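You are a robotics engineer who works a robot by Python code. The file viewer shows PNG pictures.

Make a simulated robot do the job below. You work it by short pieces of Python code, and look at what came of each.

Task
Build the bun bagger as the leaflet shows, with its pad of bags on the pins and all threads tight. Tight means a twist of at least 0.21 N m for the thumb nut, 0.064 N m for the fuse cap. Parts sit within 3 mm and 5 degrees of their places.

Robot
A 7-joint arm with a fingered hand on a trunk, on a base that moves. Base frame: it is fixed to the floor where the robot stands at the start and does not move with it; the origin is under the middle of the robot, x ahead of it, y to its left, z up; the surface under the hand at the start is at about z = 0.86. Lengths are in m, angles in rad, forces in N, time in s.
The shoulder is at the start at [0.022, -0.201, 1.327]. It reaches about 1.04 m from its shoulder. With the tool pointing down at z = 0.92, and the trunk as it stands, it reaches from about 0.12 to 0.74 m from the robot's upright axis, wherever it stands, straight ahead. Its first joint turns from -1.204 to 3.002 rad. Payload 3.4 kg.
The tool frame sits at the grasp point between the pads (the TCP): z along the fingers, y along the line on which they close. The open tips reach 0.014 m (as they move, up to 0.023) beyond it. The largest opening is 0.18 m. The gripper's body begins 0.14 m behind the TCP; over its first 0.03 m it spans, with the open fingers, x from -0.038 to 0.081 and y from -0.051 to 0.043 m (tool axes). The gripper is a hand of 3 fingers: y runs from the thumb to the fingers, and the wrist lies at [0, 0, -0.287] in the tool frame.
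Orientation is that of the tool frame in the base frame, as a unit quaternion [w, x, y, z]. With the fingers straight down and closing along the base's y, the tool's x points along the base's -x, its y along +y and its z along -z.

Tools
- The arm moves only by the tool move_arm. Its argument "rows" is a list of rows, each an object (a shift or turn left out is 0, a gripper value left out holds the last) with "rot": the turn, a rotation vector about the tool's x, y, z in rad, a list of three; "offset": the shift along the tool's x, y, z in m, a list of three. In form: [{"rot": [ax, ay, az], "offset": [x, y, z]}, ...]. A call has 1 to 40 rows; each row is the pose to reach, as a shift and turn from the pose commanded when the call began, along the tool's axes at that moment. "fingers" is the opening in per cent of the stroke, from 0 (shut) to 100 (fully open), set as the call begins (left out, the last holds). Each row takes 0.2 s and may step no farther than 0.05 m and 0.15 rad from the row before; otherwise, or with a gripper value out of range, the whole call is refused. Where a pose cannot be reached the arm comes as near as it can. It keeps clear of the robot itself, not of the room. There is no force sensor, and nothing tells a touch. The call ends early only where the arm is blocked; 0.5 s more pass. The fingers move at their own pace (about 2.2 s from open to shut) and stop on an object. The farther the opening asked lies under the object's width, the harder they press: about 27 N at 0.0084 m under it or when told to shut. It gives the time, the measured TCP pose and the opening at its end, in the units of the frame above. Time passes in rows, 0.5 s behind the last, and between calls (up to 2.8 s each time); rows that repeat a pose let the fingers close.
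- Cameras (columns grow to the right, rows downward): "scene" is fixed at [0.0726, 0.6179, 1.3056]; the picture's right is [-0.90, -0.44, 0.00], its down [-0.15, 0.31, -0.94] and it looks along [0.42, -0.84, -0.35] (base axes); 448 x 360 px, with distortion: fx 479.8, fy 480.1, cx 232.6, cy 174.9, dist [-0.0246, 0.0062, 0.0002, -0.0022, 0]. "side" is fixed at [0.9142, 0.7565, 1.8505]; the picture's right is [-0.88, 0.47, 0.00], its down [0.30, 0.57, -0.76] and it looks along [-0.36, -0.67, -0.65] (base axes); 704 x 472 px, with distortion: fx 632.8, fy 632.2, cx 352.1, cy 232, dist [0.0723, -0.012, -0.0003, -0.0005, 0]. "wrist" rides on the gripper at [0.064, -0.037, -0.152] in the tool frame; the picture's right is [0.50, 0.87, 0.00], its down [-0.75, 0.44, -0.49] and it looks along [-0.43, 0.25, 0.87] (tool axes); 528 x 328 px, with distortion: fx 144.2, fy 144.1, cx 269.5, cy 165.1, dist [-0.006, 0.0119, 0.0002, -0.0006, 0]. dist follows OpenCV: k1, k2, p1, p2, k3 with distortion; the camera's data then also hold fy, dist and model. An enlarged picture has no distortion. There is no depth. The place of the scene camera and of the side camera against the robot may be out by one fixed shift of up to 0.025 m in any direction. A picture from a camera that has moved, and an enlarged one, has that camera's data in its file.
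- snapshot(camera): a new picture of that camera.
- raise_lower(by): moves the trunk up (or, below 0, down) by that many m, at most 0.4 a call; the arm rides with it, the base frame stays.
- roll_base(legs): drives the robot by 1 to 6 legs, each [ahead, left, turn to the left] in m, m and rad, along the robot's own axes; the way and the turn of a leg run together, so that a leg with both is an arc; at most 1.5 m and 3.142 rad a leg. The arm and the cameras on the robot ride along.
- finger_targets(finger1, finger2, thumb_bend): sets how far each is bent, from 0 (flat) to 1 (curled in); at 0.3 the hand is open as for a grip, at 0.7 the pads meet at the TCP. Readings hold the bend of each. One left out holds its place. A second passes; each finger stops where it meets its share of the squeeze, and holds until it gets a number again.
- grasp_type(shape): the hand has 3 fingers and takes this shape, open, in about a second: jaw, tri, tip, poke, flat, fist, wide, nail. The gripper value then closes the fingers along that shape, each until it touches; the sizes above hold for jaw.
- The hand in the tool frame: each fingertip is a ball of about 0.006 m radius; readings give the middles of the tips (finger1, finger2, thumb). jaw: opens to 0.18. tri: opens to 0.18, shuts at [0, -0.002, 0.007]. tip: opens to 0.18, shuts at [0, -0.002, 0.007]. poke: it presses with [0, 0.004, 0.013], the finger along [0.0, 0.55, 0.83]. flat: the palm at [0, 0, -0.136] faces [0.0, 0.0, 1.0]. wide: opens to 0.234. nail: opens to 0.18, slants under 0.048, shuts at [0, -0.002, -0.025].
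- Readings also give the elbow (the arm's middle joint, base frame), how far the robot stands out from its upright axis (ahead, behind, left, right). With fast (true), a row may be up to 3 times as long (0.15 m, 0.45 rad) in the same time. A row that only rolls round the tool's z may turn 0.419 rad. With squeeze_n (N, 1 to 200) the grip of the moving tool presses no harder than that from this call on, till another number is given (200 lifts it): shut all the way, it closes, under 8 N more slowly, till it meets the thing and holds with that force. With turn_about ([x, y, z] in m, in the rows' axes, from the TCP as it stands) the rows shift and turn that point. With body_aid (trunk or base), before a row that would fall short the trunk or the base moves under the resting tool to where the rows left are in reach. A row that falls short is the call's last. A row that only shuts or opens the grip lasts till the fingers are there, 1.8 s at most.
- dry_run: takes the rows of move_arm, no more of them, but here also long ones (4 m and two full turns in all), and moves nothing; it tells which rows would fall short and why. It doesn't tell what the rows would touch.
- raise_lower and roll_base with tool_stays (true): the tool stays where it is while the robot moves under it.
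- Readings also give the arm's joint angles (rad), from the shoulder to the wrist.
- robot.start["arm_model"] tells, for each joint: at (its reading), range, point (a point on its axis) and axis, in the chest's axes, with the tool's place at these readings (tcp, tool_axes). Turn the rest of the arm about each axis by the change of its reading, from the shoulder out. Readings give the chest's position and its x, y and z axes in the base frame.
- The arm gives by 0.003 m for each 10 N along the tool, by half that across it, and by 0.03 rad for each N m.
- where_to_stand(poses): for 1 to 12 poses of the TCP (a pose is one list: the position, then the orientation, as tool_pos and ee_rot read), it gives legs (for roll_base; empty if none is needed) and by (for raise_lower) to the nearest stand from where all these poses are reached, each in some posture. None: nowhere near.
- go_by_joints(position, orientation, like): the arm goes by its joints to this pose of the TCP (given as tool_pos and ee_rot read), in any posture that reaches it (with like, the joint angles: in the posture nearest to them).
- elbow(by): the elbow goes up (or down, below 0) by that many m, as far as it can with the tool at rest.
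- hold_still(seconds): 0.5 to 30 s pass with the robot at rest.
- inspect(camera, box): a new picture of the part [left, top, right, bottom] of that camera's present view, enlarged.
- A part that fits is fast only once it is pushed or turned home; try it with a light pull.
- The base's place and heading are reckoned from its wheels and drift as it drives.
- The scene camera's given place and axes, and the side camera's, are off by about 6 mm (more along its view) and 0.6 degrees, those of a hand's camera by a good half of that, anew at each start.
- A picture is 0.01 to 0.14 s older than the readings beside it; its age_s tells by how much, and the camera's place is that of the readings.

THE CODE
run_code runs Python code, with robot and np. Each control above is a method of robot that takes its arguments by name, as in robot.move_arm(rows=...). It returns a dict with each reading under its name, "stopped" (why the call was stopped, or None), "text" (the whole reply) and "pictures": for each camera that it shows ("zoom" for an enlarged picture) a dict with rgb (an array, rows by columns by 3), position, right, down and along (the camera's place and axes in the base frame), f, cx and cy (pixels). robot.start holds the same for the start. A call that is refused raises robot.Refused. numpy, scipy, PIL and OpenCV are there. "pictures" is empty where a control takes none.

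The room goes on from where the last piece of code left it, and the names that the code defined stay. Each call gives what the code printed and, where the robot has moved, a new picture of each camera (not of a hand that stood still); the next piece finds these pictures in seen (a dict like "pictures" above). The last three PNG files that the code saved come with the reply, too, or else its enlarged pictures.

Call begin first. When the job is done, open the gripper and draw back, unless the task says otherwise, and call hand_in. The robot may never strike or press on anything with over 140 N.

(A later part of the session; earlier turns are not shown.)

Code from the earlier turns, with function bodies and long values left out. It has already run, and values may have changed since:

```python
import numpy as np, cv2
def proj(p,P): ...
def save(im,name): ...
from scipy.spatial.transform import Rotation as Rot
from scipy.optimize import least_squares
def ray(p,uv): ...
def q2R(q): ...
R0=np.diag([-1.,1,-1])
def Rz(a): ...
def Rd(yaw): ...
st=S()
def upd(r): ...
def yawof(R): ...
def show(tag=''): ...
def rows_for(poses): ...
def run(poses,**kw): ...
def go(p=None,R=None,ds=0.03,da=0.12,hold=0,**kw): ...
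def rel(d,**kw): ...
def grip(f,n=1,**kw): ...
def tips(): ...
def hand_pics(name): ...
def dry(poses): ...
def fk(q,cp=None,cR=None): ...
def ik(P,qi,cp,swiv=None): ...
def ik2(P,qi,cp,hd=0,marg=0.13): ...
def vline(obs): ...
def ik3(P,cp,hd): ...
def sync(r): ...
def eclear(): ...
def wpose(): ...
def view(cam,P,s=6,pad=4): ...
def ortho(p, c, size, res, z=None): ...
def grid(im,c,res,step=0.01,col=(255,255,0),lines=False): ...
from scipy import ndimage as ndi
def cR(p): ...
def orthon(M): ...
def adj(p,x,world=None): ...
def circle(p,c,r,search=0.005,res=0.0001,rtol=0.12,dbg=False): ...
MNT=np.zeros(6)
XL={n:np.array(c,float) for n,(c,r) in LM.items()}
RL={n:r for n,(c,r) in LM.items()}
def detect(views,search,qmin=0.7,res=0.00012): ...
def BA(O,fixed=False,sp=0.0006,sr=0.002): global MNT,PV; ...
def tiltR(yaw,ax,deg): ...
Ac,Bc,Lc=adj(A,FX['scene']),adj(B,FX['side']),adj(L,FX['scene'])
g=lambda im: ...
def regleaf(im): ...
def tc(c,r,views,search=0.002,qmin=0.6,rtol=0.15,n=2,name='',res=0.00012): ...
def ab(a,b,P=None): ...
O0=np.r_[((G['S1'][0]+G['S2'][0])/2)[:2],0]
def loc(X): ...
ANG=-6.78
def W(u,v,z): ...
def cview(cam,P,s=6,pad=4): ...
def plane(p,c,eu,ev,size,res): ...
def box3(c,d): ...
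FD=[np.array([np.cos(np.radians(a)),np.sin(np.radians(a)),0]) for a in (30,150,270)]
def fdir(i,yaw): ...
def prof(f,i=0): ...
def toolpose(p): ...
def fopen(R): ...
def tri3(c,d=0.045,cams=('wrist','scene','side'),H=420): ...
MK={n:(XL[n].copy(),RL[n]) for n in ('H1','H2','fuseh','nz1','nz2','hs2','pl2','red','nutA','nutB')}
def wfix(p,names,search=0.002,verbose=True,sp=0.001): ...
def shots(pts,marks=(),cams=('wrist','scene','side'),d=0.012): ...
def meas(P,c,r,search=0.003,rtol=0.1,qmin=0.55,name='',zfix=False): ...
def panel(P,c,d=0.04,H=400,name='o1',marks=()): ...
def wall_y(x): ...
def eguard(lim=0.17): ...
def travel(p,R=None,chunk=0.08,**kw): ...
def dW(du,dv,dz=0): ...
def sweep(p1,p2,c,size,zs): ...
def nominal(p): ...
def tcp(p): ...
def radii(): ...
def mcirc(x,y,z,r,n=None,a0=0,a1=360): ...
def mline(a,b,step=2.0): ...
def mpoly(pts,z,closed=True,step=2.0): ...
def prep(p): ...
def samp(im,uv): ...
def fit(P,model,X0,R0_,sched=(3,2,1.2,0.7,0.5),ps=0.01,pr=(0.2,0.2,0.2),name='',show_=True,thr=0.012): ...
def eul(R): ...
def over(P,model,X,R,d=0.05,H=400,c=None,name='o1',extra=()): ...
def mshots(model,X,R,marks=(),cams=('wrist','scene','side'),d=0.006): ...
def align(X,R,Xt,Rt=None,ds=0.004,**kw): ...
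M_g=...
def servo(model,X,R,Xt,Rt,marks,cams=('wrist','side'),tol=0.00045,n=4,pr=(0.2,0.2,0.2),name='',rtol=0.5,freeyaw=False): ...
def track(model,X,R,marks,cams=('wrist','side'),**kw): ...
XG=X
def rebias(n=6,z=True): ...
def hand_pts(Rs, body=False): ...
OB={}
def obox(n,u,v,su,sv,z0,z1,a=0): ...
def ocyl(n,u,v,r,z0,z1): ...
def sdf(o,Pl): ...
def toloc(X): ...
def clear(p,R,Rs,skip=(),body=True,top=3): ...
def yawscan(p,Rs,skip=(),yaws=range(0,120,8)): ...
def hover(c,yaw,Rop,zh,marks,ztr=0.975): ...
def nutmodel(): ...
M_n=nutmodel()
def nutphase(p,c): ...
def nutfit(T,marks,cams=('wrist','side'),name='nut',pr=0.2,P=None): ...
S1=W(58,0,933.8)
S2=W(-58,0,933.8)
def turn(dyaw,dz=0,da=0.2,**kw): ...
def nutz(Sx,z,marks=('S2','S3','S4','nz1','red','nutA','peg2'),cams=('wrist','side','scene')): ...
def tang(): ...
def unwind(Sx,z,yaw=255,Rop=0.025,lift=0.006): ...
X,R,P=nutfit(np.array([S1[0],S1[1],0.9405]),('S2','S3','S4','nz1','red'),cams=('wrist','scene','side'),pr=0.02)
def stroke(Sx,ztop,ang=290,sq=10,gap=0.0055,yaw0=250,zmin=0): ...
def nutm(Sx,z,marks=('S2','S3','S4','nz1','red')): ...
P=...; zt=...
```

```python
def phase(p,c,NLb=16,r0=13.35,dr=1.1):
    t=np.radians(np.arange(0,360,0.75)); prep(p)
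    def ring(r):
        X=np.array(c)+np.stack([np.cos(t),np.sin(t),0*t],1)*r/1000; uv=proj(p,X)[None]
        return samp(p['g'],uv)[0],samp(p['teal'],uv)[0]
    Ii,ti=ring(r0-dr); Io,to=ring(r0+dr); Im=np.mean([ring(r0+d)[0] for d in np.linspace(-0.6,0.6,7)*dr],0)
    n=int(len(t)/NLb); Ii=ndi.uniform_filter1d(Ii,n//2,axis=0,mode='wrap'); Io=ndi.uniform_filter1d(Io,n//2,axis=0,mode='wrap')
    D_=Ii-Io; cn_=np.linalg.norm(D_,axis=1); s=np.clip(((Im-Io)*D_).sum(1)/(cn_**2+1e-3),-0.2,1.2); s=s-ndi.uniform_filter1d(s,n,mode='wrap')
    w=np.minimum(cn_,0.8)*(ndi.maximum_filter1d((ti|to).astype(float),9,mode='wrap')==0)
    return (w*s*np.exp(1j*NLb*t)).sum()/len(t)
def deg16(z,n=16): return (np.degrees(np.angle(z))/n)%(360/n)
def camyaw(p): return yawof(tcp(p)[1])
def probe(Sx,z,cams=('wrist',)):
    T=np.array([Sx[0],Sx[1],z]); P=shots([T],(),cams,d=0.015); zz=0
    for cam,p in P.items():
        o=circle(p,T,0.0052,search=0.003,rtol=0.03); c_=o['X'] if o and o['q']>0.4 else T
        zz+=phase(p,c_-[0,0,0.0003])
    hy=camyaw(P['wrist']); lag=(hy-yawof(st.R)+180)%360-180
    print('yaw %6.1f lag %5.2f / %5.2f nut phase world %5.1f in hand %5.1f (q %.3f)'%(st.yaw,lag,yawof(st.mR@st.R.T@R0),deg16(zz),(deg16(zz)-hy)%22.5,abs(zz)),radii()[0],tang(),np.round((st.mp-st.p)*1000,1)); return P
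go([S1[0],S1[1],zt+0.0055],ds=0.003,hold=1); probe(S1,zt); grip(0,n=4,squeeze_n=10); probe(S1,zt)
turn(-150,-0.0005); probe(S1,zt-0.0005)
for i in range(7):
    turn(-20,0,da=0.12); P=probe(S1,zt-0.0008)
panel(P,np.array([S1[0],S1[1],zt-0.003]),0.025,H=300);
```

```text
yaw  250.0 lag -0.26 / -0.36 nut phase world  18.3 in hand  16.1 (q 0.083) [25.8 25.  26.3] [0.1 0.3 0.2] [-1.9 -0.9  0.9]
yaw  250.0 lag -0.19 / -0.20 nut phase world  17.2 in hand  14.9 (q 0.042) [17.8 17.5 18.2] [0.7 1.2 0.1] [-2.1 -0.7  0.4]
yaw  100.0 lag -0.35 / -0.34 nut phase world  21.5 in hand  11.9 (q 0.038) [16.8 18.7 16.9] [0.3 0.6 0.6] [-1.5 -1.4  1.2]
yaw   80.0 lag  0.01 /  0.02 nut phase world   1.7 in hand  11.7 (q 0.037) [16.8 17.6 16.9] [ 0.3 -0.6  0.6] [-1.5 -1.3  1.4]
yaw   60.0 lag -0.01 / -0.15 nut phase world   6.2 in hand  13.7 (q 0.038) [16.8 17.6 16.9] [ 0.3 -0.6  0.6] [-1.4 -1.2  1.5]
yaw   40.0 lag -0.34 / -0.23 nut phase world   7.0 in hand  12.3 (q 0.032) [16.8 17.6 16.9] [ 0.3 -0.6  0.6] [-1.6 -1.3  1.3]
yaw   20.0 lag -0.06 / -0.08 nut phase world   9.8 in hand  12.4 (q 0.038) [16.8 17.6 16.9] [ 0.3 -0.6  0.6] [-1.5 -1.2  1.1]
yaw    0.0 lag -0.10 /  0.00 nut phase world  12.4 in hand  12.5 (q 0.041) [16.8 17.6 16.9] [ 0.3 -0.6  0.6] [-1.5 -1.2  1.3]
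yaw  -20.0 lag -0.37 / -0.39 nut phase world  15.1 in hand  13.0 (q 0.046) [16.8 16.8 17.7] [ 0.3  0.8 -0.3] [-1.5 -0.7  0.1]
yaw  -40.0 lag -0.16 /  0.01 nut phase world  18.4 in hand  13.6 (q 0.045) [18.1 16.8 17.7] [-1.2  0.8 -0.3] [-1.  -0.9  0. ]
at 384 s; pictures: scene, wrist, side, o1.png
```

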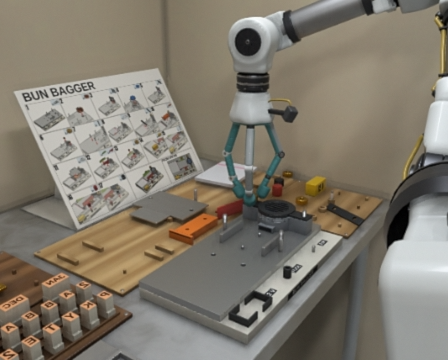

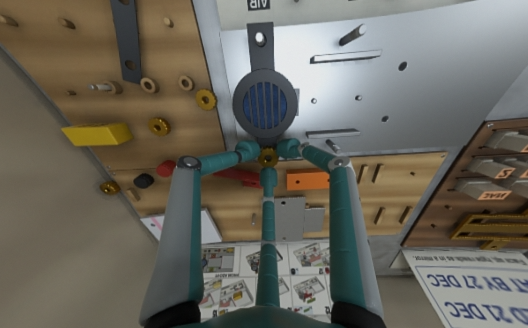

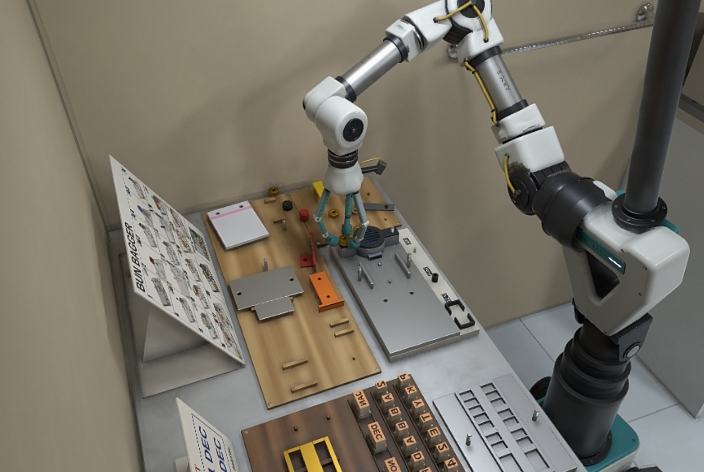

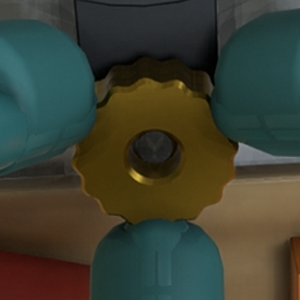

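```python
unwind(S1,st.p[2],yaw=210); zt,P=nutm(S1,0.9377)
go([S1[0],S1[1],zt+0.0055],ds=0.003,hold=1); probe(S1,zt); grip(0,n=4,squeeze_n=10); probe(S1,zt)
for i in range(8):
    turn(-10,0,da=0.09); P=probe(S1,zt)
panel(P,np.array([S1[0],S1[1],zt-0.003]),0.025,H=300);
```

```text
nut top [('side', np.float64(0.9377), 0.78)]
yaw  210.0 lag -0.32 / -0.23 nut phase world  18.9 in hand  11.7 (q 0.081) [24.8 25.8 24.4] [-0.6 -0.7 -0.3] [-0.6 -1.4  0.8]
yaw  210.0 lag -0.29 / -0.23 nut phase world  18.9 in hand  11.6 (q 0.039) [16.1 18.7 18.4] [-0.1  0.7 -0.2] [-0.6 -1.   0.7]
yaw  200.0 lag -0.44 / -0.42 nut phase world  12.7 in hand  15.6 (q 0.041) [15.8 17.6 19.1] [-1.1  0.3  0. ] [-0.7 -1.6  0.5]
yaw  190.0 lag  0.15 /  0.10 nut phase world   3.3 in hand  15.6 (q 0.045) [17.1 17.6 18.2] [-0.2  0.3  0.2] [-0.8 -1.2  0.7]
yaw  180.0 lag -0.06 /  0.00 nut phase world  15.8 in hand  15.9 (q 0.035) [17.1 17.6 18.2] [-0.2  0.3  0.2] [-0.8 -1.5  0.5]
yaw  170.0 lag  0.08 /  0.13 nut phase world   5.7 in hand  15.6 (q 0.034) [17.1 18.1 18.2] [-0.2 -1.1  0.2] [-0.9 -1.6  0.4]
yaw  160.0 lag  0.14 /  0.19 nut phase world  18.9 in hand  16.3 (q 0.034) [17.1 18.1 18.2] [-0.2 -1.1  0.2] [-0.9 -1.5  0.6]
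yaw  150.0 lag  0.20 /  0.20 nut phase world  10.8 in hand  18.1 (q 0.036) [17.1 18.1 18.2] [-0.2 -1.1  0.2] [-1.1 -1.6  0.3]
yaw  140.0 lag  0.19 /  0.27 nut phase world   2.6 in hand  19.9 (q 0.035) [17.1 18.1 18.2] [-0.2 -1.1  0.2] [-0.3 -0.7  1.3]
yaw  130.0 lag -0.07 / -0.16 nut phase world   0.7 in hand   5.7 (q 0.029) [16.6 18.  16.5] [-0.9 -2.5  0.3] [-0.1 -1.2  1.3]
at 404 s; pictures: scene, wrist, side, o1.png
```

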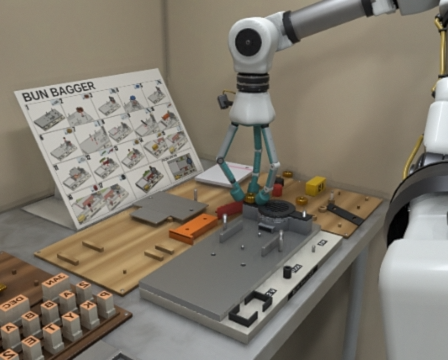

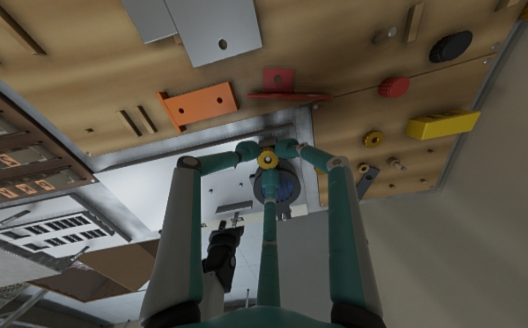

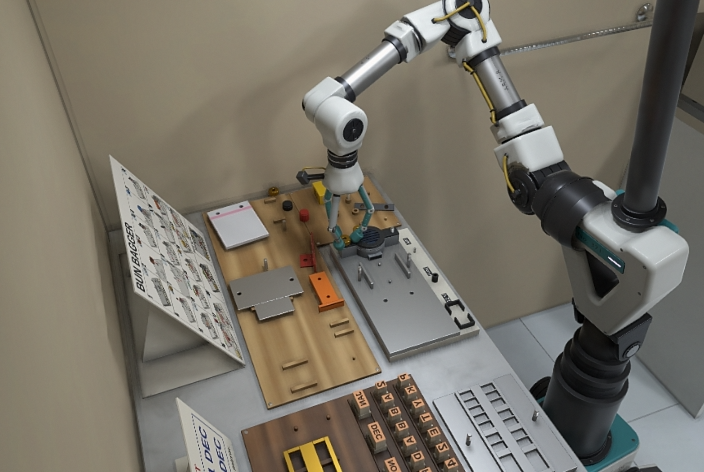

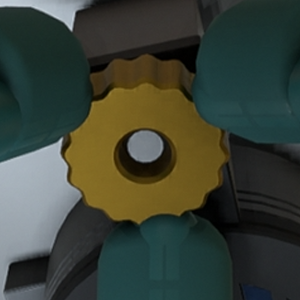

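```python
grip(fopen(0.024),n=2); go([S1[0]+0.0005,S1[1]+0.001,zt+0.005],hold=1); probe(S1,zt); grip(0,n=5,squeeze_n=200); probe(S1,zt); print(st.r['width'],radii())
for i in range(8):
    turn(-8,0,da=0.07); P=probe(S1,zt)
panel(P,np.array([S1[0],S1[1],zt-0.003]),0.025,H=300);
```

```text
yaw  130.0 lag -0.30 / -0.31 nut phase world   1.4 in hand   6.7 (q 0.041) [24.4 23.9 25.1] [-0.3  0.3  0. ] [ 0.3 -0.4  0.3]
yaw  130.0 lag -0.35 / -0.41 nut phase world   1.3 in hand   6.7 (q 0.027) [17.1 19.7 12.9] [-1.   0.5 -0.6] [ 1.6 -0.4  0. ]
0.0232 (array([17.1, 19.7, 12.9]), array([6. , 6.5, 6.2]))
yaw  122.0 lag -0.02 /  0.00 nut phase world   0.7 in hand  13.7 (q 0.028) [17.5 19.3 12.9] [-2.9 -1.9 -0.6] [ 1.4 -0.1  0. ]
yaw  114.0 lag  0.13 /  0.08 nut phase world  22.3 in hand  20.7 (q 0.030) [17.5 18.9 12.9] [-4.1 -3.9 -0.6] [ 1.6  0.1 -0.1]
yaw  106.0 lag  0.37 /  0.58 nut phase world  10.6 in hand  16.7 (q 0.029) [17.2 18.5 12.9] [-2.6 -2.  -0.6] [ 1.7 -0.   0.1]
yaw   98.0 lag  0.47 /  0.44 nut phase world  20.5 in hand  12.0 (q 0.034) [17.  18.5 12.9] [-0.2  0.5 -0.6] [ 1.6 -1.7 -0.4]
yaw   90.0 lag  0.56 /  0.57 nut phase world  15.1 in hand  14.6 (q 0.032) [17.  19.4 12.9] [-0.2  0.1 -0.6] [ 1.5 -1.9 -0.3]
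yaw   82.0 lag  0.62 /  0.62 nut phase world   6.0 in hand  13.4 (q 0.031) [17.  19.4 12.9] [-0.2  0.1 -0.6] [ 2.1 -2.9  0.4]
yaw   74.0 lag  0.20 /  0.31 nut phase world   3.7 in hand  19.5 (q 0.034) [30.6 11.2 12.3] [23.3 11.2  0. ] [ 5.1 -0.6  0.3]
yaw   66.0 lag -0.00 /  0.17 nut phase world   1.0 in hand   2.5 (q 0.022) [18.  11.6 12.6] [ 9.4 11.3 -0.2] [ 3.6 -1.4  2. ]
at 416 s; pictures: scene, wrist, side, o1.png
```

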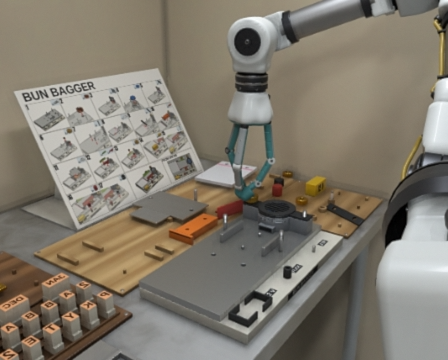

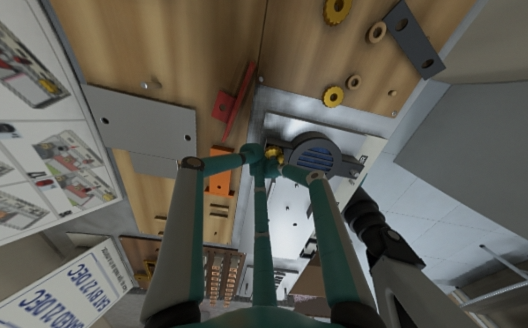

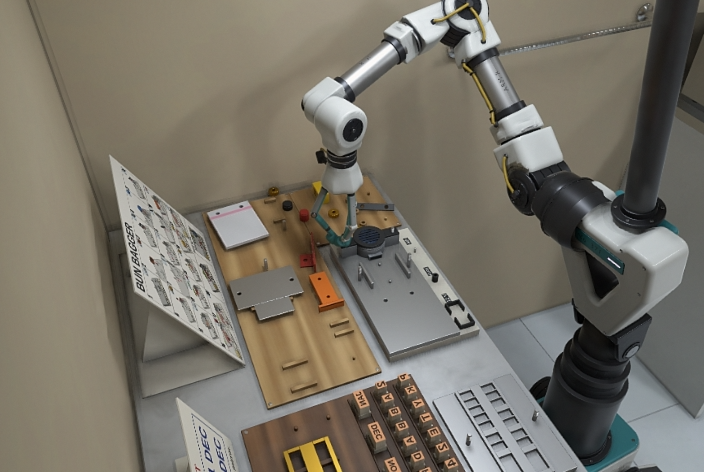

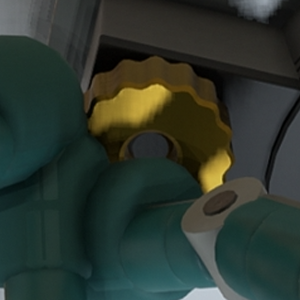

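```python
grip(fopen(0.027),n=4); print(radii(),tang()); rel([0,0,0.02],ds=0.005,hold=1); print(radii(),tang())
zt,P=nutm(S1,0.9375); P=probe(S1,zt,cams=('wrist','side','scene'))
X,R,P=track(M_g,XG,Rz(ANG-0.9),(),cams=('scene','side'),name='grille',sched=(1.5,1,0.5))
for n in ('S2','S3','S4','H1'): meas(shots([MK[n][0]],cams=('side',)),MK[n][0],MK[n][1],name=n)
panel(shots([[S1[0],S1[1],0.93]],d=0.025),np.array([S1[0],S1[1],0.93]),0.03,H=300);
```

```text
(array([27.6, 27.8, 26.8]), array([7.4, 9. , 7.9])) [ 0.7 -0.1 -0.2]
(array([27.6, 27.8, 26.8]), array([7.4, 9. , 7.9])) [ 0.7 -0.1 -0.2]
  nut top [('side', np.float64(0.93782), 0.81), ('scene', np.float64(0.9374), 0.47)]
yaw   66.0 lag  0.07 /  0.17 nut phase world   2.3 in hand   3.7 (q 0.091) [27.6 27.8 26.8] [ 0.7 -0.1 -0.2] [-0.5 -1.   0.2]
grille loc [ -0.7   0.2 923.5] rot(u,v,z) deg [-0.05  0.03 -0.39] {'scene': '140/314', 'side': '125/314'}
S2 loc [-58.7  -0.2 933.7] {'side': ((3.0), 0.92, 0.0)}
S3 loc [ 57.6  89.8 929.6] {'side': ((3.0), 1.0, 0.0)}
S4 loc [-58.3  89.9 929.6] {'side': ((2.9), 0.88, 0.0)}
H1 loc [ 29.6 164.7 890.3] {'side': ((4.4), 0.82, 0.0)}
at 419 s; pictures: scene, wrist, side, o1.png
```

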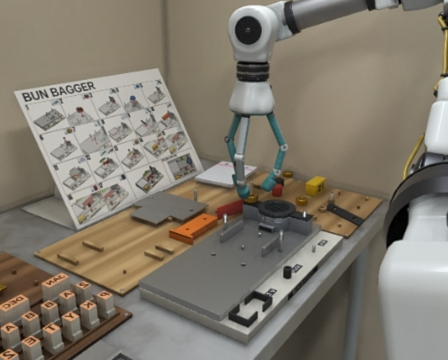

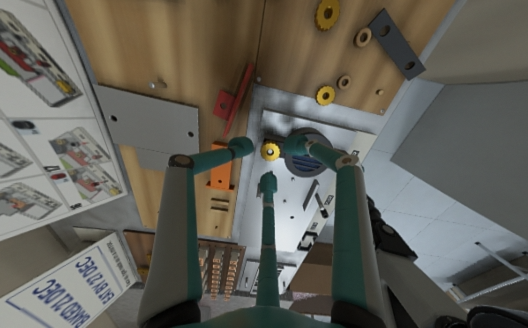

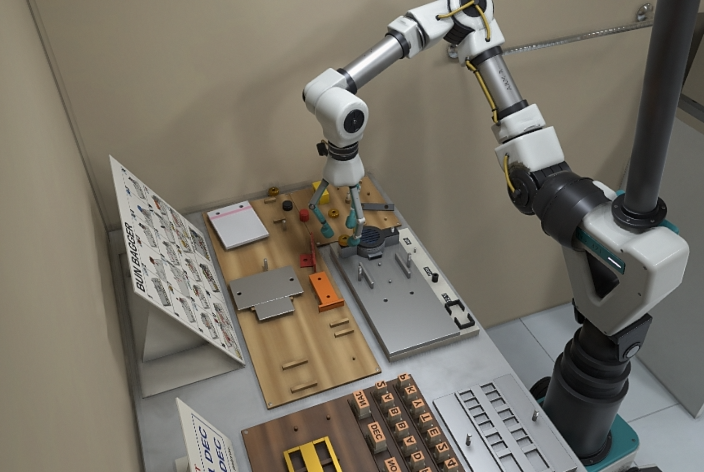

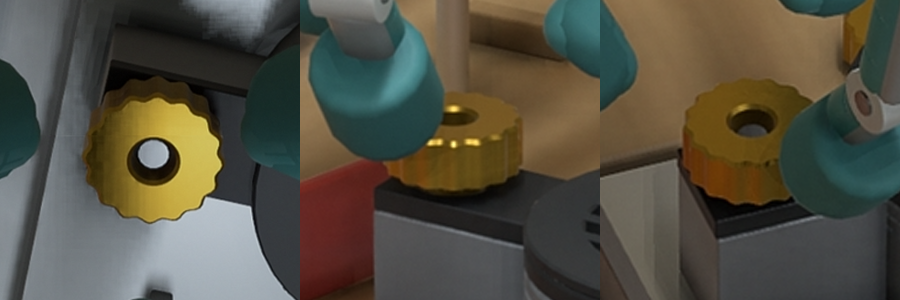

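```python
def lagnow():
    p=adj(wpose(),MNT); return 0.5*(((camyaw(p)-yawof(st.R)+180)%360-180)+yawof(st.mR@st.R.T@R0))
def torque_test(Sx,zt,yawc,half=13,sq=22,step=4.3,depth=0.003,Rop=0.0235,off=(0,0)):
    c=np.array([Sx[0]+off[0],Sx[1]+off[1],zt+depth])
    grip(fopen(Rop),n=2); travel(c+[0,0,0.015],yawc+half); go(c,ds=0.004); n=int(round(2*half/step)); free=[]
    for i in range(n): turn(-step,da=0.08); free.append(lagnow())
    turn(n*step); rel([0,0,0],hold=1)
    ph=lambda: deg16(phase(shots([[Sx[0],Sx[1],zt]],(),('wrist',),d=0.015)['wrist'],nutc(Sx,zt)))
    p0=nutph(Sx,zt); grip(0,n=5,squeeze_n=sq); print('grip',radii(),'phase0 %.1f'%p0)
    for i in range(n):
        turn(-step,da=0.08); l=lagnow(); print('  yaw %.0f lag %.2f free %.2f -> %.2f Nm; nut %.1f'%(st.yaw,l,free[i],np.radians(l-free[i])/0.03,nutph(Sx,zt)),radii()[0],tang())
        if np.abs(tang()).max()>7: break
    grip(fopen(Rop),n=3); rel([0,0,0.015],ds=0.005,hold=1); print('after: %.1f'%nutph(Sx,zt))
def nutph(Sx,z):
    T=np.array([Sx[0],Sx[1],z]); p=shots([T],(),('wrist',),d=0.015)['wrist']; o=circle(p,T,0.0052,search=0.003,rtol=0.03); c_=o['X'] if o and o['q']>0.4 else T
    return deg16(phase(p,c_-[0,0,0.0003]))
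print([clear([S1[0],S1[1],0.9406],Rd(y),23.5,skip=('S1',),top=1) for y in (96,83,70)])
torque_test(S1,0.9376,83.2,off=(0.0005,0.001))
save(np.zeros((8,8,3),np.uint8),'o1')
```

```text
[[(-0.8, 'ring', 1)], [(4.1, 'ring', 0)], [(-1.0, 'ring', 0)]]
grip (array([19. , 16.6, 13. ]), array([6.1, 6.9, 6.3])) phase0 1.8
  yaw 92 lag -0.28 free -0.15 -> -0.08 Nm; nut 2.2 [19.  16.2 13. ] [ 0.  -0.6  0. ]
  yaw 88 lag 0.23 free -0.01 -> 0.14 Nm; nut 1.6 [19.  15.8 13. ] [-2.1 -2.4  0. ]
  yaw 83 lag -0.08 free -0.37 -> 0.17 Nm; nut 0.6 [19.  17.5 13. ] [-2.1 -3.6  0. ]
  yaw 79 lag -0.04 free -0.20 -> 0.09 Nm; nut 0.2 [17.6 17.7 13. ] [-2.1 -4.5  0. ]
  yaw 75 lag 0.18 free -0.08 -> 0.15 Nm; nut 0.8 [17.6 18.7 13. ] [-2.1 -3.2  0. ]
  yaw 70 lag 0.45 free -0.20 -> 0.38 Nm; nut 0.6 [18.1 18.7 13. ] [-3.  -3.2  0. ]
after: 1.7
at 438 s; pictures: scene, wrist, side, o1.png
```

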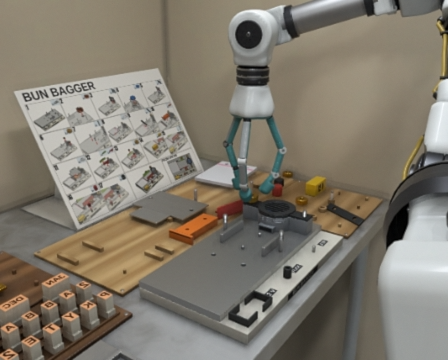

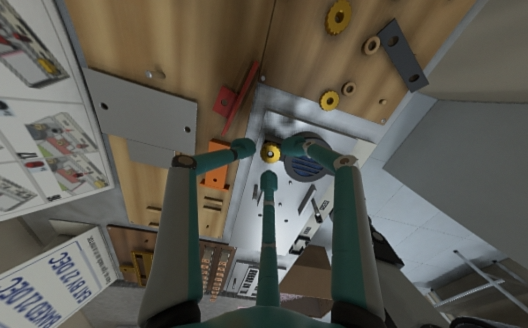

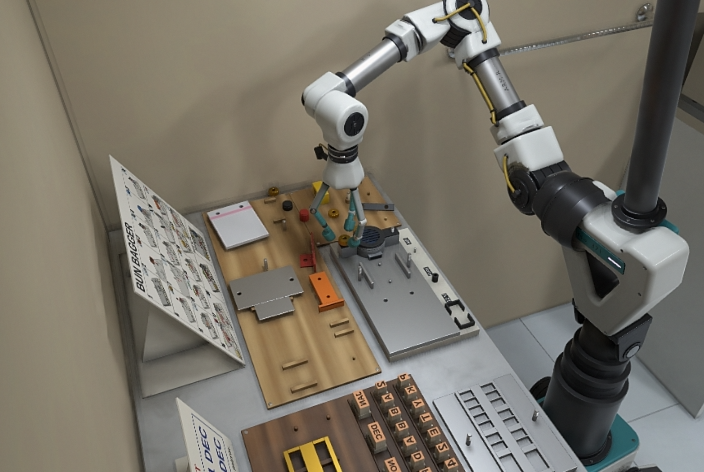

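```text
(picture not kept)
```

```python
OB.pop('nutB'); MK.pop('nutB'); MK.pop('S1'); ocyl('N1',58,0,13.8,923.5,937.6); rebias(6,z=False)
MK['nutC']=(XL['nutC'],0.0051)
def picknut(n,yaw,marks):
    cn=XL[n].copy(); cn[2]=0.8807
    e,p=hover(cn,yaw,0.024,0.903 if n!='nutC' else 0.912,marks)
    go([cn[0]-e[0],cn[1]-e[1],cn[2]+0.0057-e[2]],ds=0.005,hold=1)
    grip(0,n=8,squeeze_n=12); print(radii())
    rel([0,0,0.025],ds=0.005,hold=1); print(radii()); OB.pop(n); MK.pop(n,None)
print(clear([*XL['nutC'][:2],0.8864],Rd(236),24,skip=('nutC',)))
picknut('nutC',236,('nutC','S2','red','nutA'))
go([st.p[0],st.p[1],0.975]); travel([S2[0],S2[1],0.975],250); go([S2[0],S2[1],0.956],ds=0.006,hold=2); show(); print(eclear())
mk=('S3','S4','peg1','peg2','fuseh','H2')
X,R,P=nutfit(W(-58,0,950.5),mk,cams=('wrist','scene','side'),pr=0.05); over(P,M_n,X,R,0.03,H=330,extra=[S2]);
```

```text
rebias [ 1.3 -1.4  0. ]
[(4.2, 'cupB', 1), (6.8, 'deck', 0), (19.5, 'ring', 0)]
wfix [-0.3 -0.6 -0.4 -0.8  0.3 -2.8] {'nutC': 0.19, 'S2': 0.12, 'nutA': 0.08}
tcp err [-0.6  0.  -0.6] yaw -124.4 elbow 0.15
(array([17.6, 18.6, 15.8]), array([7.2, 7.1, 6.6]))
(array([17.6, 18.6, 15.8]), array([7.2, 7.1, 6.6]))
 t 460.1 pos [ 0.3327 -0.1673  0.957 ] err mm [-1.8  1.4  1. ] rot err deg [ 0.13 -0.19 -0.46] yaw -110.5 w 0.0223 bend [0.65, 0.65, 0.65] q [0.677, 2.231, -0.349, 2.21, -0.986, 1.386, -2.473]
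0.1524394
wfix [-1.4 -0.8 -0.   0.4 -0.1  2.1] {'S3': 0.14, 'S4': 0.12, 'peg1': 0.12, 'peg2': 0.29, 'fuseh': 0.01, 'H2': 0.06}
  hole loc [-56.8   1.1 950.9] {'wrist': ((5.2), 0.79, 0.41), 'scene': ((5.1), 0.57, 0.32), 'side': ((5.1), 0.85, 0.12)}
nut ph 18.9 q 0.03 loc [-56.6   1.4 951.2] rot(u,v,z) deg [ 1.9  -0.37 24.83] {'wrist': '66/184', 'scene': '40/184', 'side': '50/184'}
at 460 s; pictures: scene, wrist, side, o1.png
```

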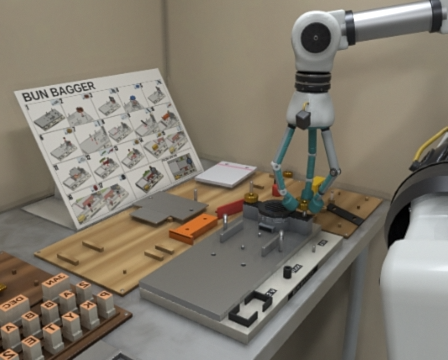

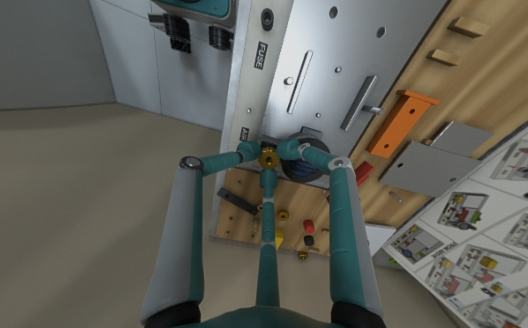

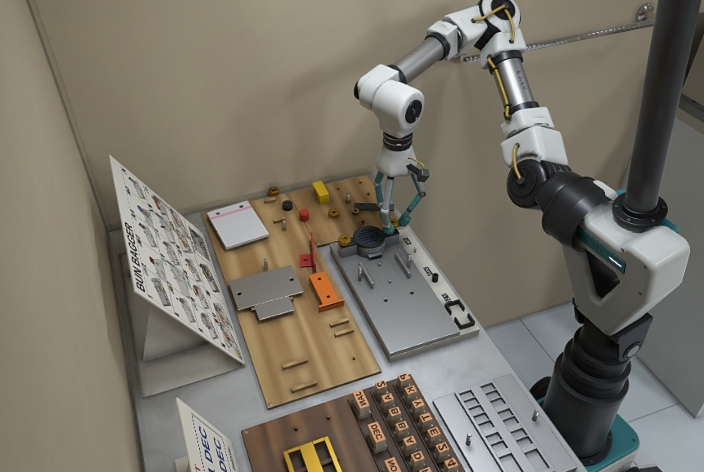

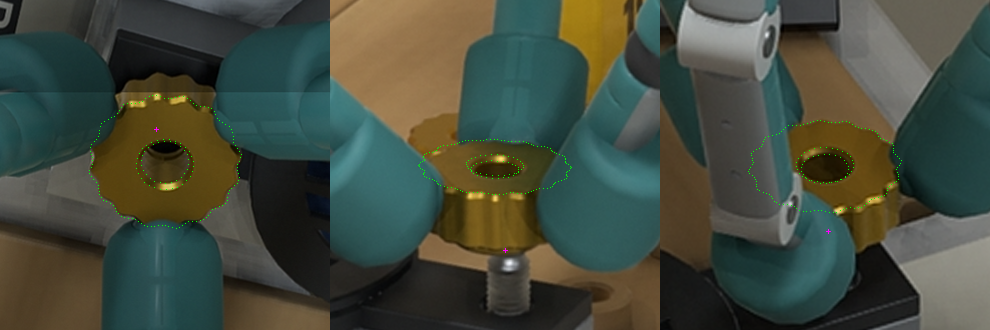

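```python
BASEMK=('S2','S3','S4','H1','H2','fuseh','peg1','peg2')
MK0={n:(MK[n][0].copy(),MK[n][1]) for n in BASEMK}; O00=O0.copy(); ANG0=ANG
PATCH=[W(-98,115,879.2),W(-98,3,879.2),W(-98,200,879.2),W(-120,130,870),W(77,294,890.8),W(-75,294,890.8),W(-114,283,889),W(-81,283,889),W(30,165,890.8),W(-30,165,890.8),W(58,90,927),W(-58,90,927),W(43,124,908)]
def shift2(p1,p2,c,c2,size=0.016,res=0.0001,s=25):
    g_=lambda p,c,sz:(lambda a:ndi.gaussian_filter(a,1.2)-ndi.gaussian_filter(a,10))(np.log(cv2.cvtColor(ortho(p,c,sz,res),cv2.COLOR_RGB2GRAY).astype(np.float32)+12))
    a=g_(p1,c,size); b=g_(p2,c2,size+2*s*res); m=cv2.matchTemplate(b,a,cv2.TM_CCOEFF_NORMED); i,j=np.unravel_index(m.argmax(),m.shape)
    if min(i,j)<1 or max(i,j)>=m.shape[0]-1: return None,0
    di=0.5*(m[i-1,j]-m[i+1,j])/(m[i-1,j]-2*m[i,j]+m[i+1,j]); dj=0.5*(m[i,j-1]-m[i,j+1])/(m[i,j-1]-2*m[i,j]+m[i,j+1])
    return np.array(c2)+[-(i+di-s)*res,-(j+dj-s)*res,0],m.max()
def base_update(apply=True):
    global O0,ANG,S1,S2
    cur=lambda X:O0+Rz(ANG-ANG0)@(X-O00)
    p=cview('side',[b for c in PATCH for b in box3(cur(c),0.012)]); a=[];b=[]
    for c in PATCH:
        X,q=shift2(Bc,p,c,cur(c))
        if q>0.85: a.append(c);b.append(X)
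    a=np.array(a);b=np.array(b)
    s=least_squares(lambda x:((a-O00)@Rz(x[2]).T+O00+[x[0],x[1],0]-b)[:,:2].ravel()*1000,np.zeros(3),loss='soft_l1',f_scale=0.1,x_scale=[1e-3,1e-3,0.1])
    print('base: shift mm',np.round(s.x[:2]*1000,2),'turn %.3f'%s.x[2],'n',len(a),'res',np.abs(s.fun).max().round(2))
    if apply:
        O0=O00+[s.x[0],s.x[1],0]; ANG=ANG0+s.x[2]; S1=W(58,0,933.8); S2=W(-58,0,933.8)
        for n in BASEMK:
            if n in MK: MK[n]=(O0+Rz(ANG-ANG0)@(MK0[n][0]-O00),MK0[n][1])
base_update()
```

```text
base: shift mm [-0.53 -0.08] turn -0.121 n 12 res 0.2
at 460 s; pictures: 1333_zoom.png, 1334_zoom.png, 1335_zoom.png
```

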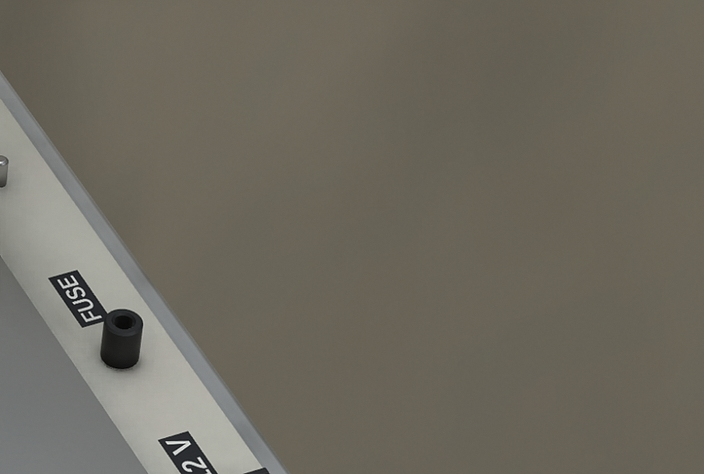

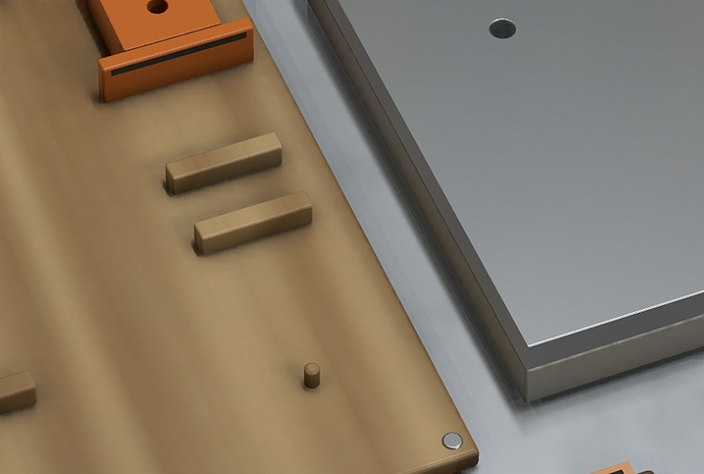

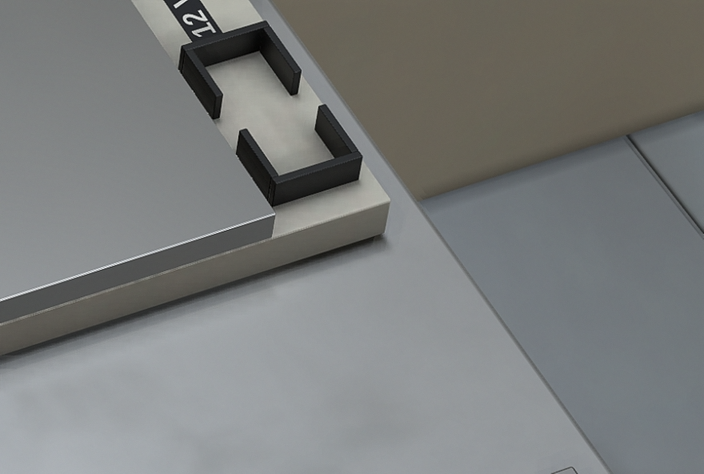

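```python
def blank(): save(np.zeros((4,4,3),np.uint8),'o1')
def holepos(T,marks,r=0.0052,cams=('wrist','side','scene')):
    P=shots([T],marks,cams,d=0.012); return meas(P,T,r,search=0.003,name='hole',rtol=0.03,qmin=0.45),P
def startnut(Sx,marks,X):
    zs=Sx[2]
    for i in range(4):
        d=np.array([Sx[0],Sx[1],zs+0.0155])-X; d[:2]*=(1 if i==0 else 0.7); rel(d,hold=1); X,P=holepos(np.array([Sx[0],Sx[1],zs+0.0155]),marks)
        if np.linalg.norm((X-Sx)[:2])<0.00045: break
    gap=st.p[2]-X[2]; go([st.p[0],st.p[1],zs+0.0088+gap-0.0012],ds=0.001,hold=1)
    X,P=holepos(np.array([Sx[0],Sx[1],zs+0.009]),marks); print('gap',gap,'now',st.p[2]-X[2],radii()); return X,P
X,P=startnut(S2,mk,W(-56.2,1.2,951)); panel(P,X-[0,0,0.008],0.03,H=300);
```

```text
wfix [ 0.2 -0.6  0.5  0.4 -0.2  0.7] {'S3': 0.1, 'S4': 0.07, 'peg1': 0.2, 'fuseh': 0.04, 'H2': 0.03}
hole loc [-57.9  -0.6 949.1] {'wrist': ((5.2), 0.79, 0.13), 'side': ((5.1), 0.9, 0.05), 'scene': ((5.1), 0.6, 0.12)}
wfix [ 0.2 -0.5  0.6  0.2 -0.   0.3] {'S3': 0.06, 'S4': 0.04, 'peg1': 0.25, 'peg2': 0.17, 'fuseh': 0.06}
hole loc [-57.8  -0.3 949.1] {'wrist': ((5.2), 0.78, 0.05), 'side': ((5.1), 0.82, 0.05)}
wfix [-0.1 -1.  -0.3  0.5  0.1 -0.1] {'S3': 0.18, 'S4': 0.07, 'peg1': 0.12, 'peg2': 0.18, 'fuseh': 0.01}
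hole loc [-58.1   0.1 942.7] {'wrist': ((5.2), 0.76, 0.09), 'side': ((5.1), 0.82, 0.09), 'scene': ((5.1), 0.56, 0.06)}
gap 0.005399709036033151 now 0.004142419625232652 (array([17.4, 19. , 15.8]), array([6. , 7.2, 6.6]))
at 464 s; pictures: scene, wrist, side, o1.png
```

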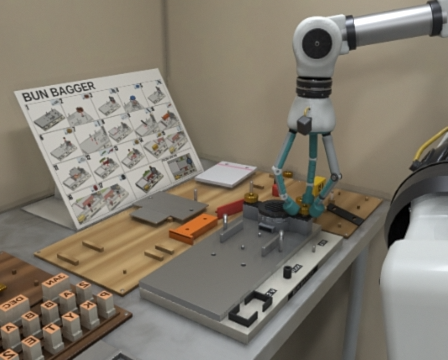

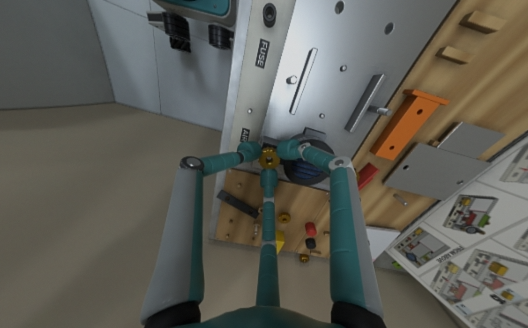

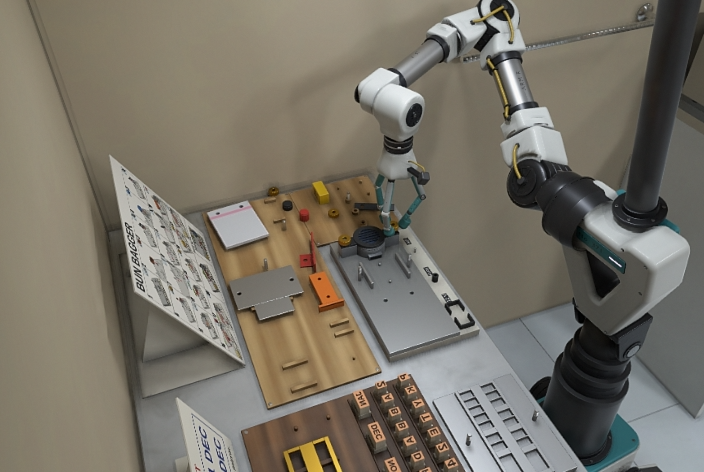

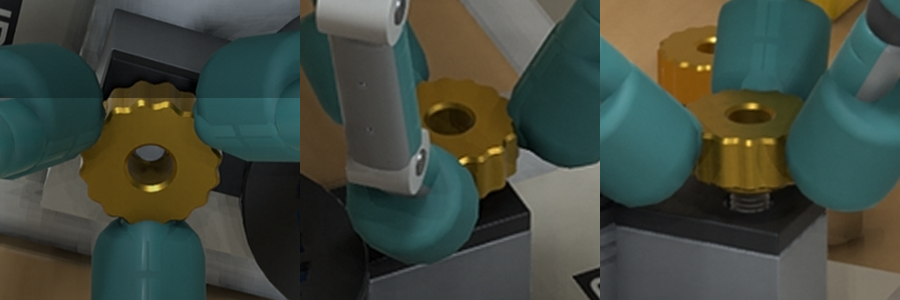

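```python
eguard(0.16); go([S2[0],S2[1],0.9468]); turn(-145,-0.0005); print(eclear()); turn(-145,-0.0005); print(eclear(),st.r['joint angles']); unwind(S2,st.p[2],250); zt,P=nutm(S2,0.9417)
for i in range(4):
    stroke(S2,zt); zt,P=nutm(S2,zt-0.001)
panel(P,np.array([S2[0],S2[1],zt-0.008]),0.03,H=300);
```

```text
0.17140260000000002
0.1794928 [0.627, 2.342, -0.407, 2.229, -0.93, 1.264, 2.508]
STOPPED stopped in row 6: the arm was blocked; the commanded pose is now the measured one
clock: 475.4
tool_pos: [0.3312, -0.1666, 0.9524]
ee_rot: [0.002, -0.332, 0.943, -0.001]
width: 0.0369
shape: jaw
bend: [0.62, 0.61, 0.62]
fingertips: [[0.0218, 0.0126, 0.0066], [-0.0221, 0.0139, 0.0074], [0.0002, -0.026, 0.0077]]
joint angles: [0.785, 2.032, -0.333, 2.21, -1.101, 1.557, 1.321]
elbow: [0.0188, -0.3422, 1.2313]
joints allow a turn about the tool's z of: [2.094, -4.363]
trunk travel left (down, up): [-0.188, 0.354]
robot x, y, heading: [-0.0004, 0.2024, -0.003]
stands out: [0.401, 0.28, 0.261, 0.637]
chest position: [0.0667, 0.2019, 1.082]
chest axes: [[0.9771, -0.0017, -0.2126], [0.0024, 1.0, 0.0033], [0.2126, -0.0038, 0.9771]]
stopped in row 6: the arm was blocked; the commanded pose is now the measured one
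STOPPED stopped in row 6: the arm was blocked; the commanded pose is now the measured one
clock: 483.2
tool_pos: [0.331, -0.1703, 0.9522]
ee_rot: [0.004, 0.927, 0.376, -0.001]
width: 0.0369
shape: jaw
bend: [0.62, 0.61, 0.62]
fingertips: [[0.0218, 0.0126, 0.0066], [-0.0221, 0.0139, 0.0074], [0.0002, -0.026, 0.0077]]
joint angles: [0.745, 2.089, -0.332, 2.211, -1.079, 1.508, -1.939]
elbow: [0.0152, -0.3349, 1.2525]
joints allow a turn about the tool's z of: [5.236, -1.222]
trunk travel left (down, up): [-0.189, 0.353]
robot x, y, heading: [-0.0004, 0.2024, -0.003]
stands out: [0.403, 0.28, 0.261, 0.631]
chest position: [0.0654, 0.2008, 1.0842]
chest axes: [[0.9777, -0.0012, -0.2098], [0.0024, 1.0, 0.0058], [0.2098, -0.0061, 0.9777]]
stopped in row 6: the arm was blocked; the commanded pose is now the measured one
  nut top [('side', np.float64(0.94171), 0.81), ('scene', np.float64(0.94153), 0.78)]
  stroke radii [19.3 16.4 16.9] [19.3 16.5 15.8] tang [-0.2 -1.1 -0.4] err [-2.2 -2.4 -1.1] q7 2.918 el 0.19
STOPPED stopped in row 6: the arm was blocked; the commanded pose is now the measured one
clock: 502.6
tool_pos: [0.3302, -0.171, 0.9538]
ee_rot: [0.002, 0.897, -0.441, 0.003]
width: 0.0385
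shape: jaw
bend: [0.62, 0.62, 0.61]
fingertips: [[0.0221, 0.0123, 0.0075], [-0.0218, 0.0138, 0.0065], [0.0002, -0.0249, 0.0065]]
joint angles: [0.754, 2.093, -0.34, 2.215, -1.079, 1.506, -0.258]
elbow: [0.0132, -0.3341, 1.2488]
joints allow a turn about the tool's z of: [3.491, -2.793]
trunk travel left (down, up): [-0.189, 0.353]
robot x, y, heading: [0.0016, 0.2062, 0.002]
stands out: [0.423, 0.28, 0.261, 0.63]
chest position: [0.0655, 0.1982, 1.0839]
chest axes: [[0.9779, -0.0012, -0.2091], [0.0025, 1.0, 0.0058], [0.2091, -0.0062, 0.9779]]
stopped in row 6: the arm was blocked; the commanded pose is now the measured one
  nut top [('side', np.float64(0.94068), 0.67), ('scene', np.float64(0.94055), 0.71)]
  stroke radii [19.7 13.2 18.8] [20.3 16.8 15.5] tang [ 2.6 -1.8  0.4] err [-2.5 -3.3  0.9] q7 2.974 el 0.21
STOPPED stopped in row 6: the arm was blocked; the commanded pose is now the measured one
clock: 523.9
tool_pos: [0.3312, -0.1734, 0.9546]
ee_rot: [0.003, 0.872, -0.49, 0.004]
width: 0.0366
shape: jaw
bend: [0.62, 0.61, 0.62]
fingertips: [[0.022, 0.0131, 0.0069], [-0.0221, 0.0124, 0.0076], [-0.0003, -0.0258, 0.0063]]
joint angles: [0.822, 2.035, -0.372, 2.206, -1.112, 1.567, -0.136]
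elbow: [0.0124, -0.3439, 1.2319]
joints allow a turn about the tool's z of: [3.491, -2.967]
trunk travel left (down, up): [-0.19, 0.353]
robot x, y, heading: [-0.0008, 0.2045, -0.002]
stands out: [0.419, 0.28, 0.262, 0.635]
chest position: [0.0678, 0.2023, 1.0816]
chest axes: [[0.9772, -0.0015, -0.2122], [0.0019, 1.0, 0.0015], [0.2122, -0.0018, 0.9772]]
stopped in row 6: the arm was blocked; the commanded pose is now the measured one
  nut top [('side', np.float64(0.93981), 0.58), ('scene', np.float64(0.93957), 0.54)]
  stroke radii [21.4  9.2 18.9] [18.6 10.7  5.2] tang [-3.4 -1.4 -0.5] err [-0.2 -4.5  5.6] q7 3.009 el 0.22
STOPPED stopped in row 6: the arm was blocked; the commanded pose is now the measured one
clock: 545.7
tool_pos: [0.3283, -0.1762, 0.9531]
ee_rot: [0.003, 0.846, -0.533, 0.005]
width: 0.0383
shape: jaw
bend: [0.62, 0.61, 0.61]
fingertips: [[0.0219, 0.012, 0.0068], [-0.0218, 0.0136, 0.0066], [0.0004, -0.0247, 0.0077]]
joint angles: [0.836, 2.04, -0.387, 2.21, -1.114, 1.567, -0.044]
elbow: [0.008, -0.3454, 1.2279]
joints allow a turn about the tool's z of: [3.316, -3.142]
trunk travel left (down, up): [-0.19, 0.352]
robot x, y, heading: [-0.0008, 0.2045, -0.002]
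stands out: [0.412, 0.28, 0.262, 0.634]
chest position: [0.0675, 0.2024, 1.0838]
chest axes: [[0.9774, -0.0015, -0.2113], [0.002, 1.0, 0.0019], [0.2113, -0.0023, 0.9774]]
stopped in row 6: the arm was blocked; the commanded pose is now the measured one
  nut top [('side', np.float64(0.93884), 0.68), ('scene', np.float64(0.93864), 0.53)]
  stroke radii [23.8  8.9 22. ] [13.   8.7  6.3] tang [-12.3  -4.4   0. ] err [-9.8 -7.7  6.4] q7 3.005 el 0.24
STOPPED stopped in row 6: the arm was blocked; the commanded pose is now the measured one
clock: 568.2
tool_pos: [0.3247, -0.181, 0.9522]
ee_rot: [0.003, 0.831, -0.557, 0.005]
width: 0.0389
shape: jaw
bend: [0.62, 0.62, 0.61]
fingertips: [[0.0221, 0.0129, 0.0075], [-0.0206, 0.0133, 0.0077], [0.0002, -0.0252, 0.007]]
joint angles: [0.796, 2.105, -0.393, 2.213, -1.084, 1.51, -0.023]
elbow: [0.0036, -0.3352, 1.2508]
joints allow a turn about the tool's z of: [3.316, -3.142]
trunk travel left (down, up): [-0.19, 0.352]
robot x, y, heading: [0.0021, 0.2027, -0.002]
stands out: [0.406, 0.28, 0.263, 0.629]
chest position: [0.0642, 0.1971, 1.0837]
chest axes: [[0.9781, -0.0006, -0.2082], [0.0019, 1.0, 0.0061], [0.2082, -0.0064, 0.9781]]
stopped in row 6: the arm was blocked; the commanded pose is now the measured one
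  nut top [('side', np.float64(0.93869), 0.75), ('scene', np.float64(0.93849), 0.49)]
at 574 s; pictures: scene, wrist, side, o1.png
```

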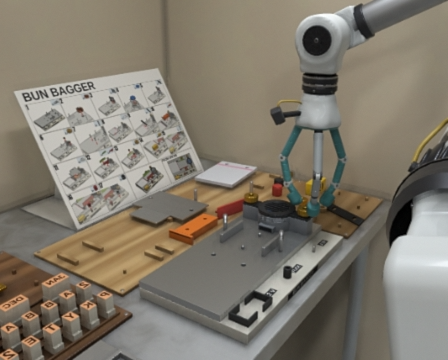

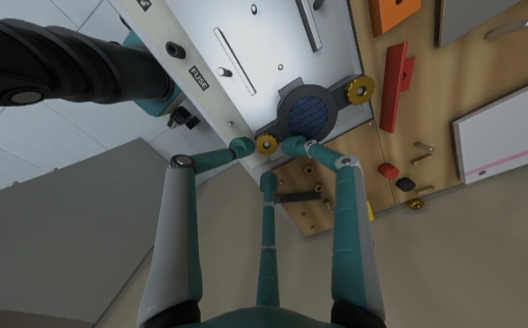

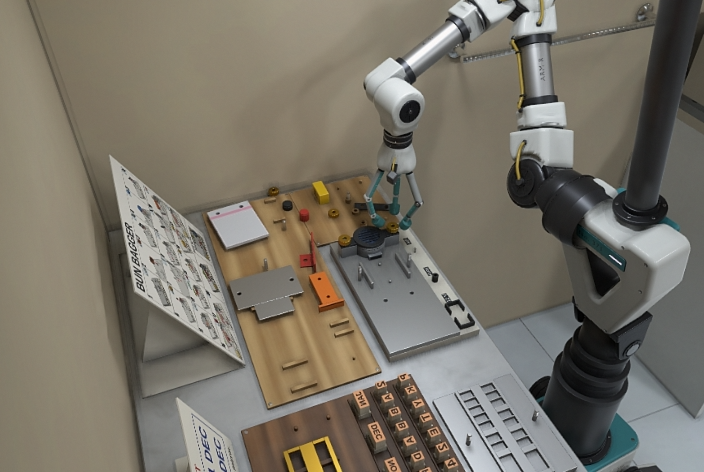

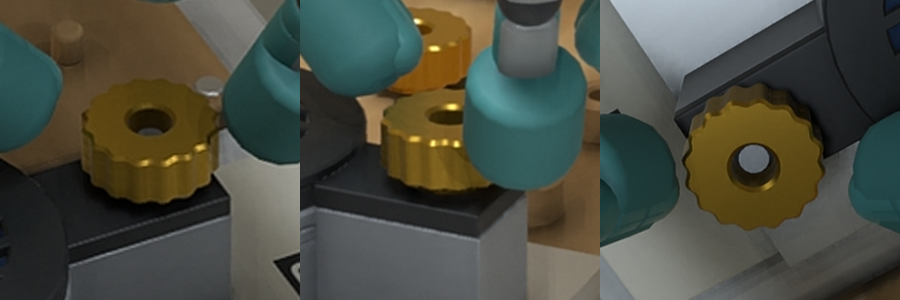

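```python
class Stop(Exception): pass
DRF={'R':np.eye(3),'t':np.zeros(3)}   # reading frame -> world
def upd(r):
    st.r=r; st.mp=DRF['R']@np.array(r['tool_pos'])+DRF['t']; st.mR=DRF['R']@q2R(r['ee_rot'])
    st.log.append((r['clock'],st.p.copy(),st.R.copy(),st.mp,st.mR,r['joint angles']))
    return r
def towrld(p):
    q=dict(p); q['position']=DRF['R']@np.array(p['position'])+DRF['t']
    for k_ in ('right','down','along'): q[k_]=DRF['R']@np.array(p[k_])
    return q
def wpose(): return towrld(robot.snapshot(camera='wrist')['pictures']['wrist'])
def zoom(cam,box):
    p=robot.inspect(camera=cam,box=[int(b) for b in box])['pictures']['zoom']; return towrld(p) if cam=='wrist' else p
def resync():
    tp,tR=tcp(adj(wpose(),MNT)); st.p=(tp+st.mp)/2; st.R=orthon(tR+st.mR); y=yawof(st.R); st.yaw=y+360*round((st.yaw-y)/360); st.log=[]
def run(poses,**kw):
    r=None
    for i in range(0,len(poses),40):
        ch=poses[i:i+40]
        r=robot.move_arm(rows=rows_for(ch),**kw); kw.pop('fingers',None)
        st.p,st.R=ch[-1][0].copy(),ch[-1][1].copy(); upd(r)
        if r['stopped']:
            resync(); raise Stop(r['stopped']+' elbow %s q %s'%(r['elbow'],r['joint angles']))
    return r
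def eclear():
    e=DRF['R']@np.array(st.r['elbow'])+DRF['t']; return e[1]-wall_y(e[0])
show(); resync(); print(st.p,st.yaw,st.r['robot x, y, heading'])
go([st.p[0],st.p[1],0.99],Rd(st.yaw),ds=0.015); 
r=upd(robot.roll_base(legs=[[0,0.055,0]])); print(r['stopped'],r['robot x, y, heading']); resync(); show()
FIXMK=('nz1','nz2','red','nutA','pl1','pl2','pad1','pad2')
MK['pl1']=(XL['pl1'],RL['pl1'])
def drift(marks,search=0.008):
    p=cview('wrist',[b for n in marks for b in box3(MK[n][0],0.012)]); q=wfix(p,marks,search=search,sp=0.01); x=q['fix']; q=wfix(q,marks,search=0.0015); x=x+q['fix']
    Rw=Rot.from_rotvec([0,0,x[5]]).as_matrix(); c0=p['mp']; t=c0+x[:3]*[1,1,0]-Rw@c0
    DRF['R']=Rw@DRF['R']; DRF['t']=Rw@DRF['t']+t; st.p=Rw@st.p+t; st.R=Rw@st.R; st.mp=Rw@st.mp+t; st.mR=Rw@st.mR; st.log=[]; print('drift',DRF['t'],yawof(DRF['R']@R0))
travel([0.42,-0.15,0.99],st.yaw); rel([0,0,0],hold=2); show()
drift(FIXMK); base_update(); blank()
```

```text
t 574.2 pos [ 0.3258 -0.1823  0.952 ] err mm [ -8.2 -13.7   2.7] rot err deg [ -0.39  -0.27 -47.63] yaw -157.6 w 0.0382 bend [0.62, 0.62, 0.62] q [0.574, 2.555, -0.525, 2.246, -0.792, 1.105, -1.934]
[ 0.326  -0.1827  0.9519] 202.36288011729354 [0.0022, 0.2023, -0.002]
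None [-0.0001, 0.2587, -0.004]
 t 577.2 pos [ 0.3252 -0.1156  0.9951] err mm [-0.7  0.7  0.2] rot err deg [-0.06  0.03  0.02] yaw -157.5 w 0.0382 bend [0.62, 0.62, 0.62] q [0.686, 2.421, -0.45, 2.159, -0.846, 1.33, -1.868]
 t 580.2 pos [ 0.4191 -0.1453  0.9913] err mm [-0.9  4.7  1.3] rot err deg [-0.11 -0.02  0.02] yaw -157.5 w 0.0382 bend [0.62, 0.62, 0.62] q [0.382, 2.262, -0.194, 1.901, -0.911, 1.382, -1.829]
wfix [-0.2  1.1  1.3 -0.3 -0.2  0.2] {'nz1': 0.03, 'nz2': 0.05, 'red': 0.08, 'nutA': 0.06, 'pad1': 0.07, 'pad2': 0.08}
wfix [ 0.   0.  -0.  -0.1 -0.   0. ] {'nz1': 0.03, 'nz2': 0.06, 'red': 0.07, 'nutA': 0.06, 'pad1': 0.08, 'pad2': 0.1}
drift [-0.0002  0.001   0.    ] 0.013872857422004314
base: shift mm [-0.52 -0.11] turn -0.114 n 13 res 0.2
at 580 s; pictures: scene, wrist, side
```

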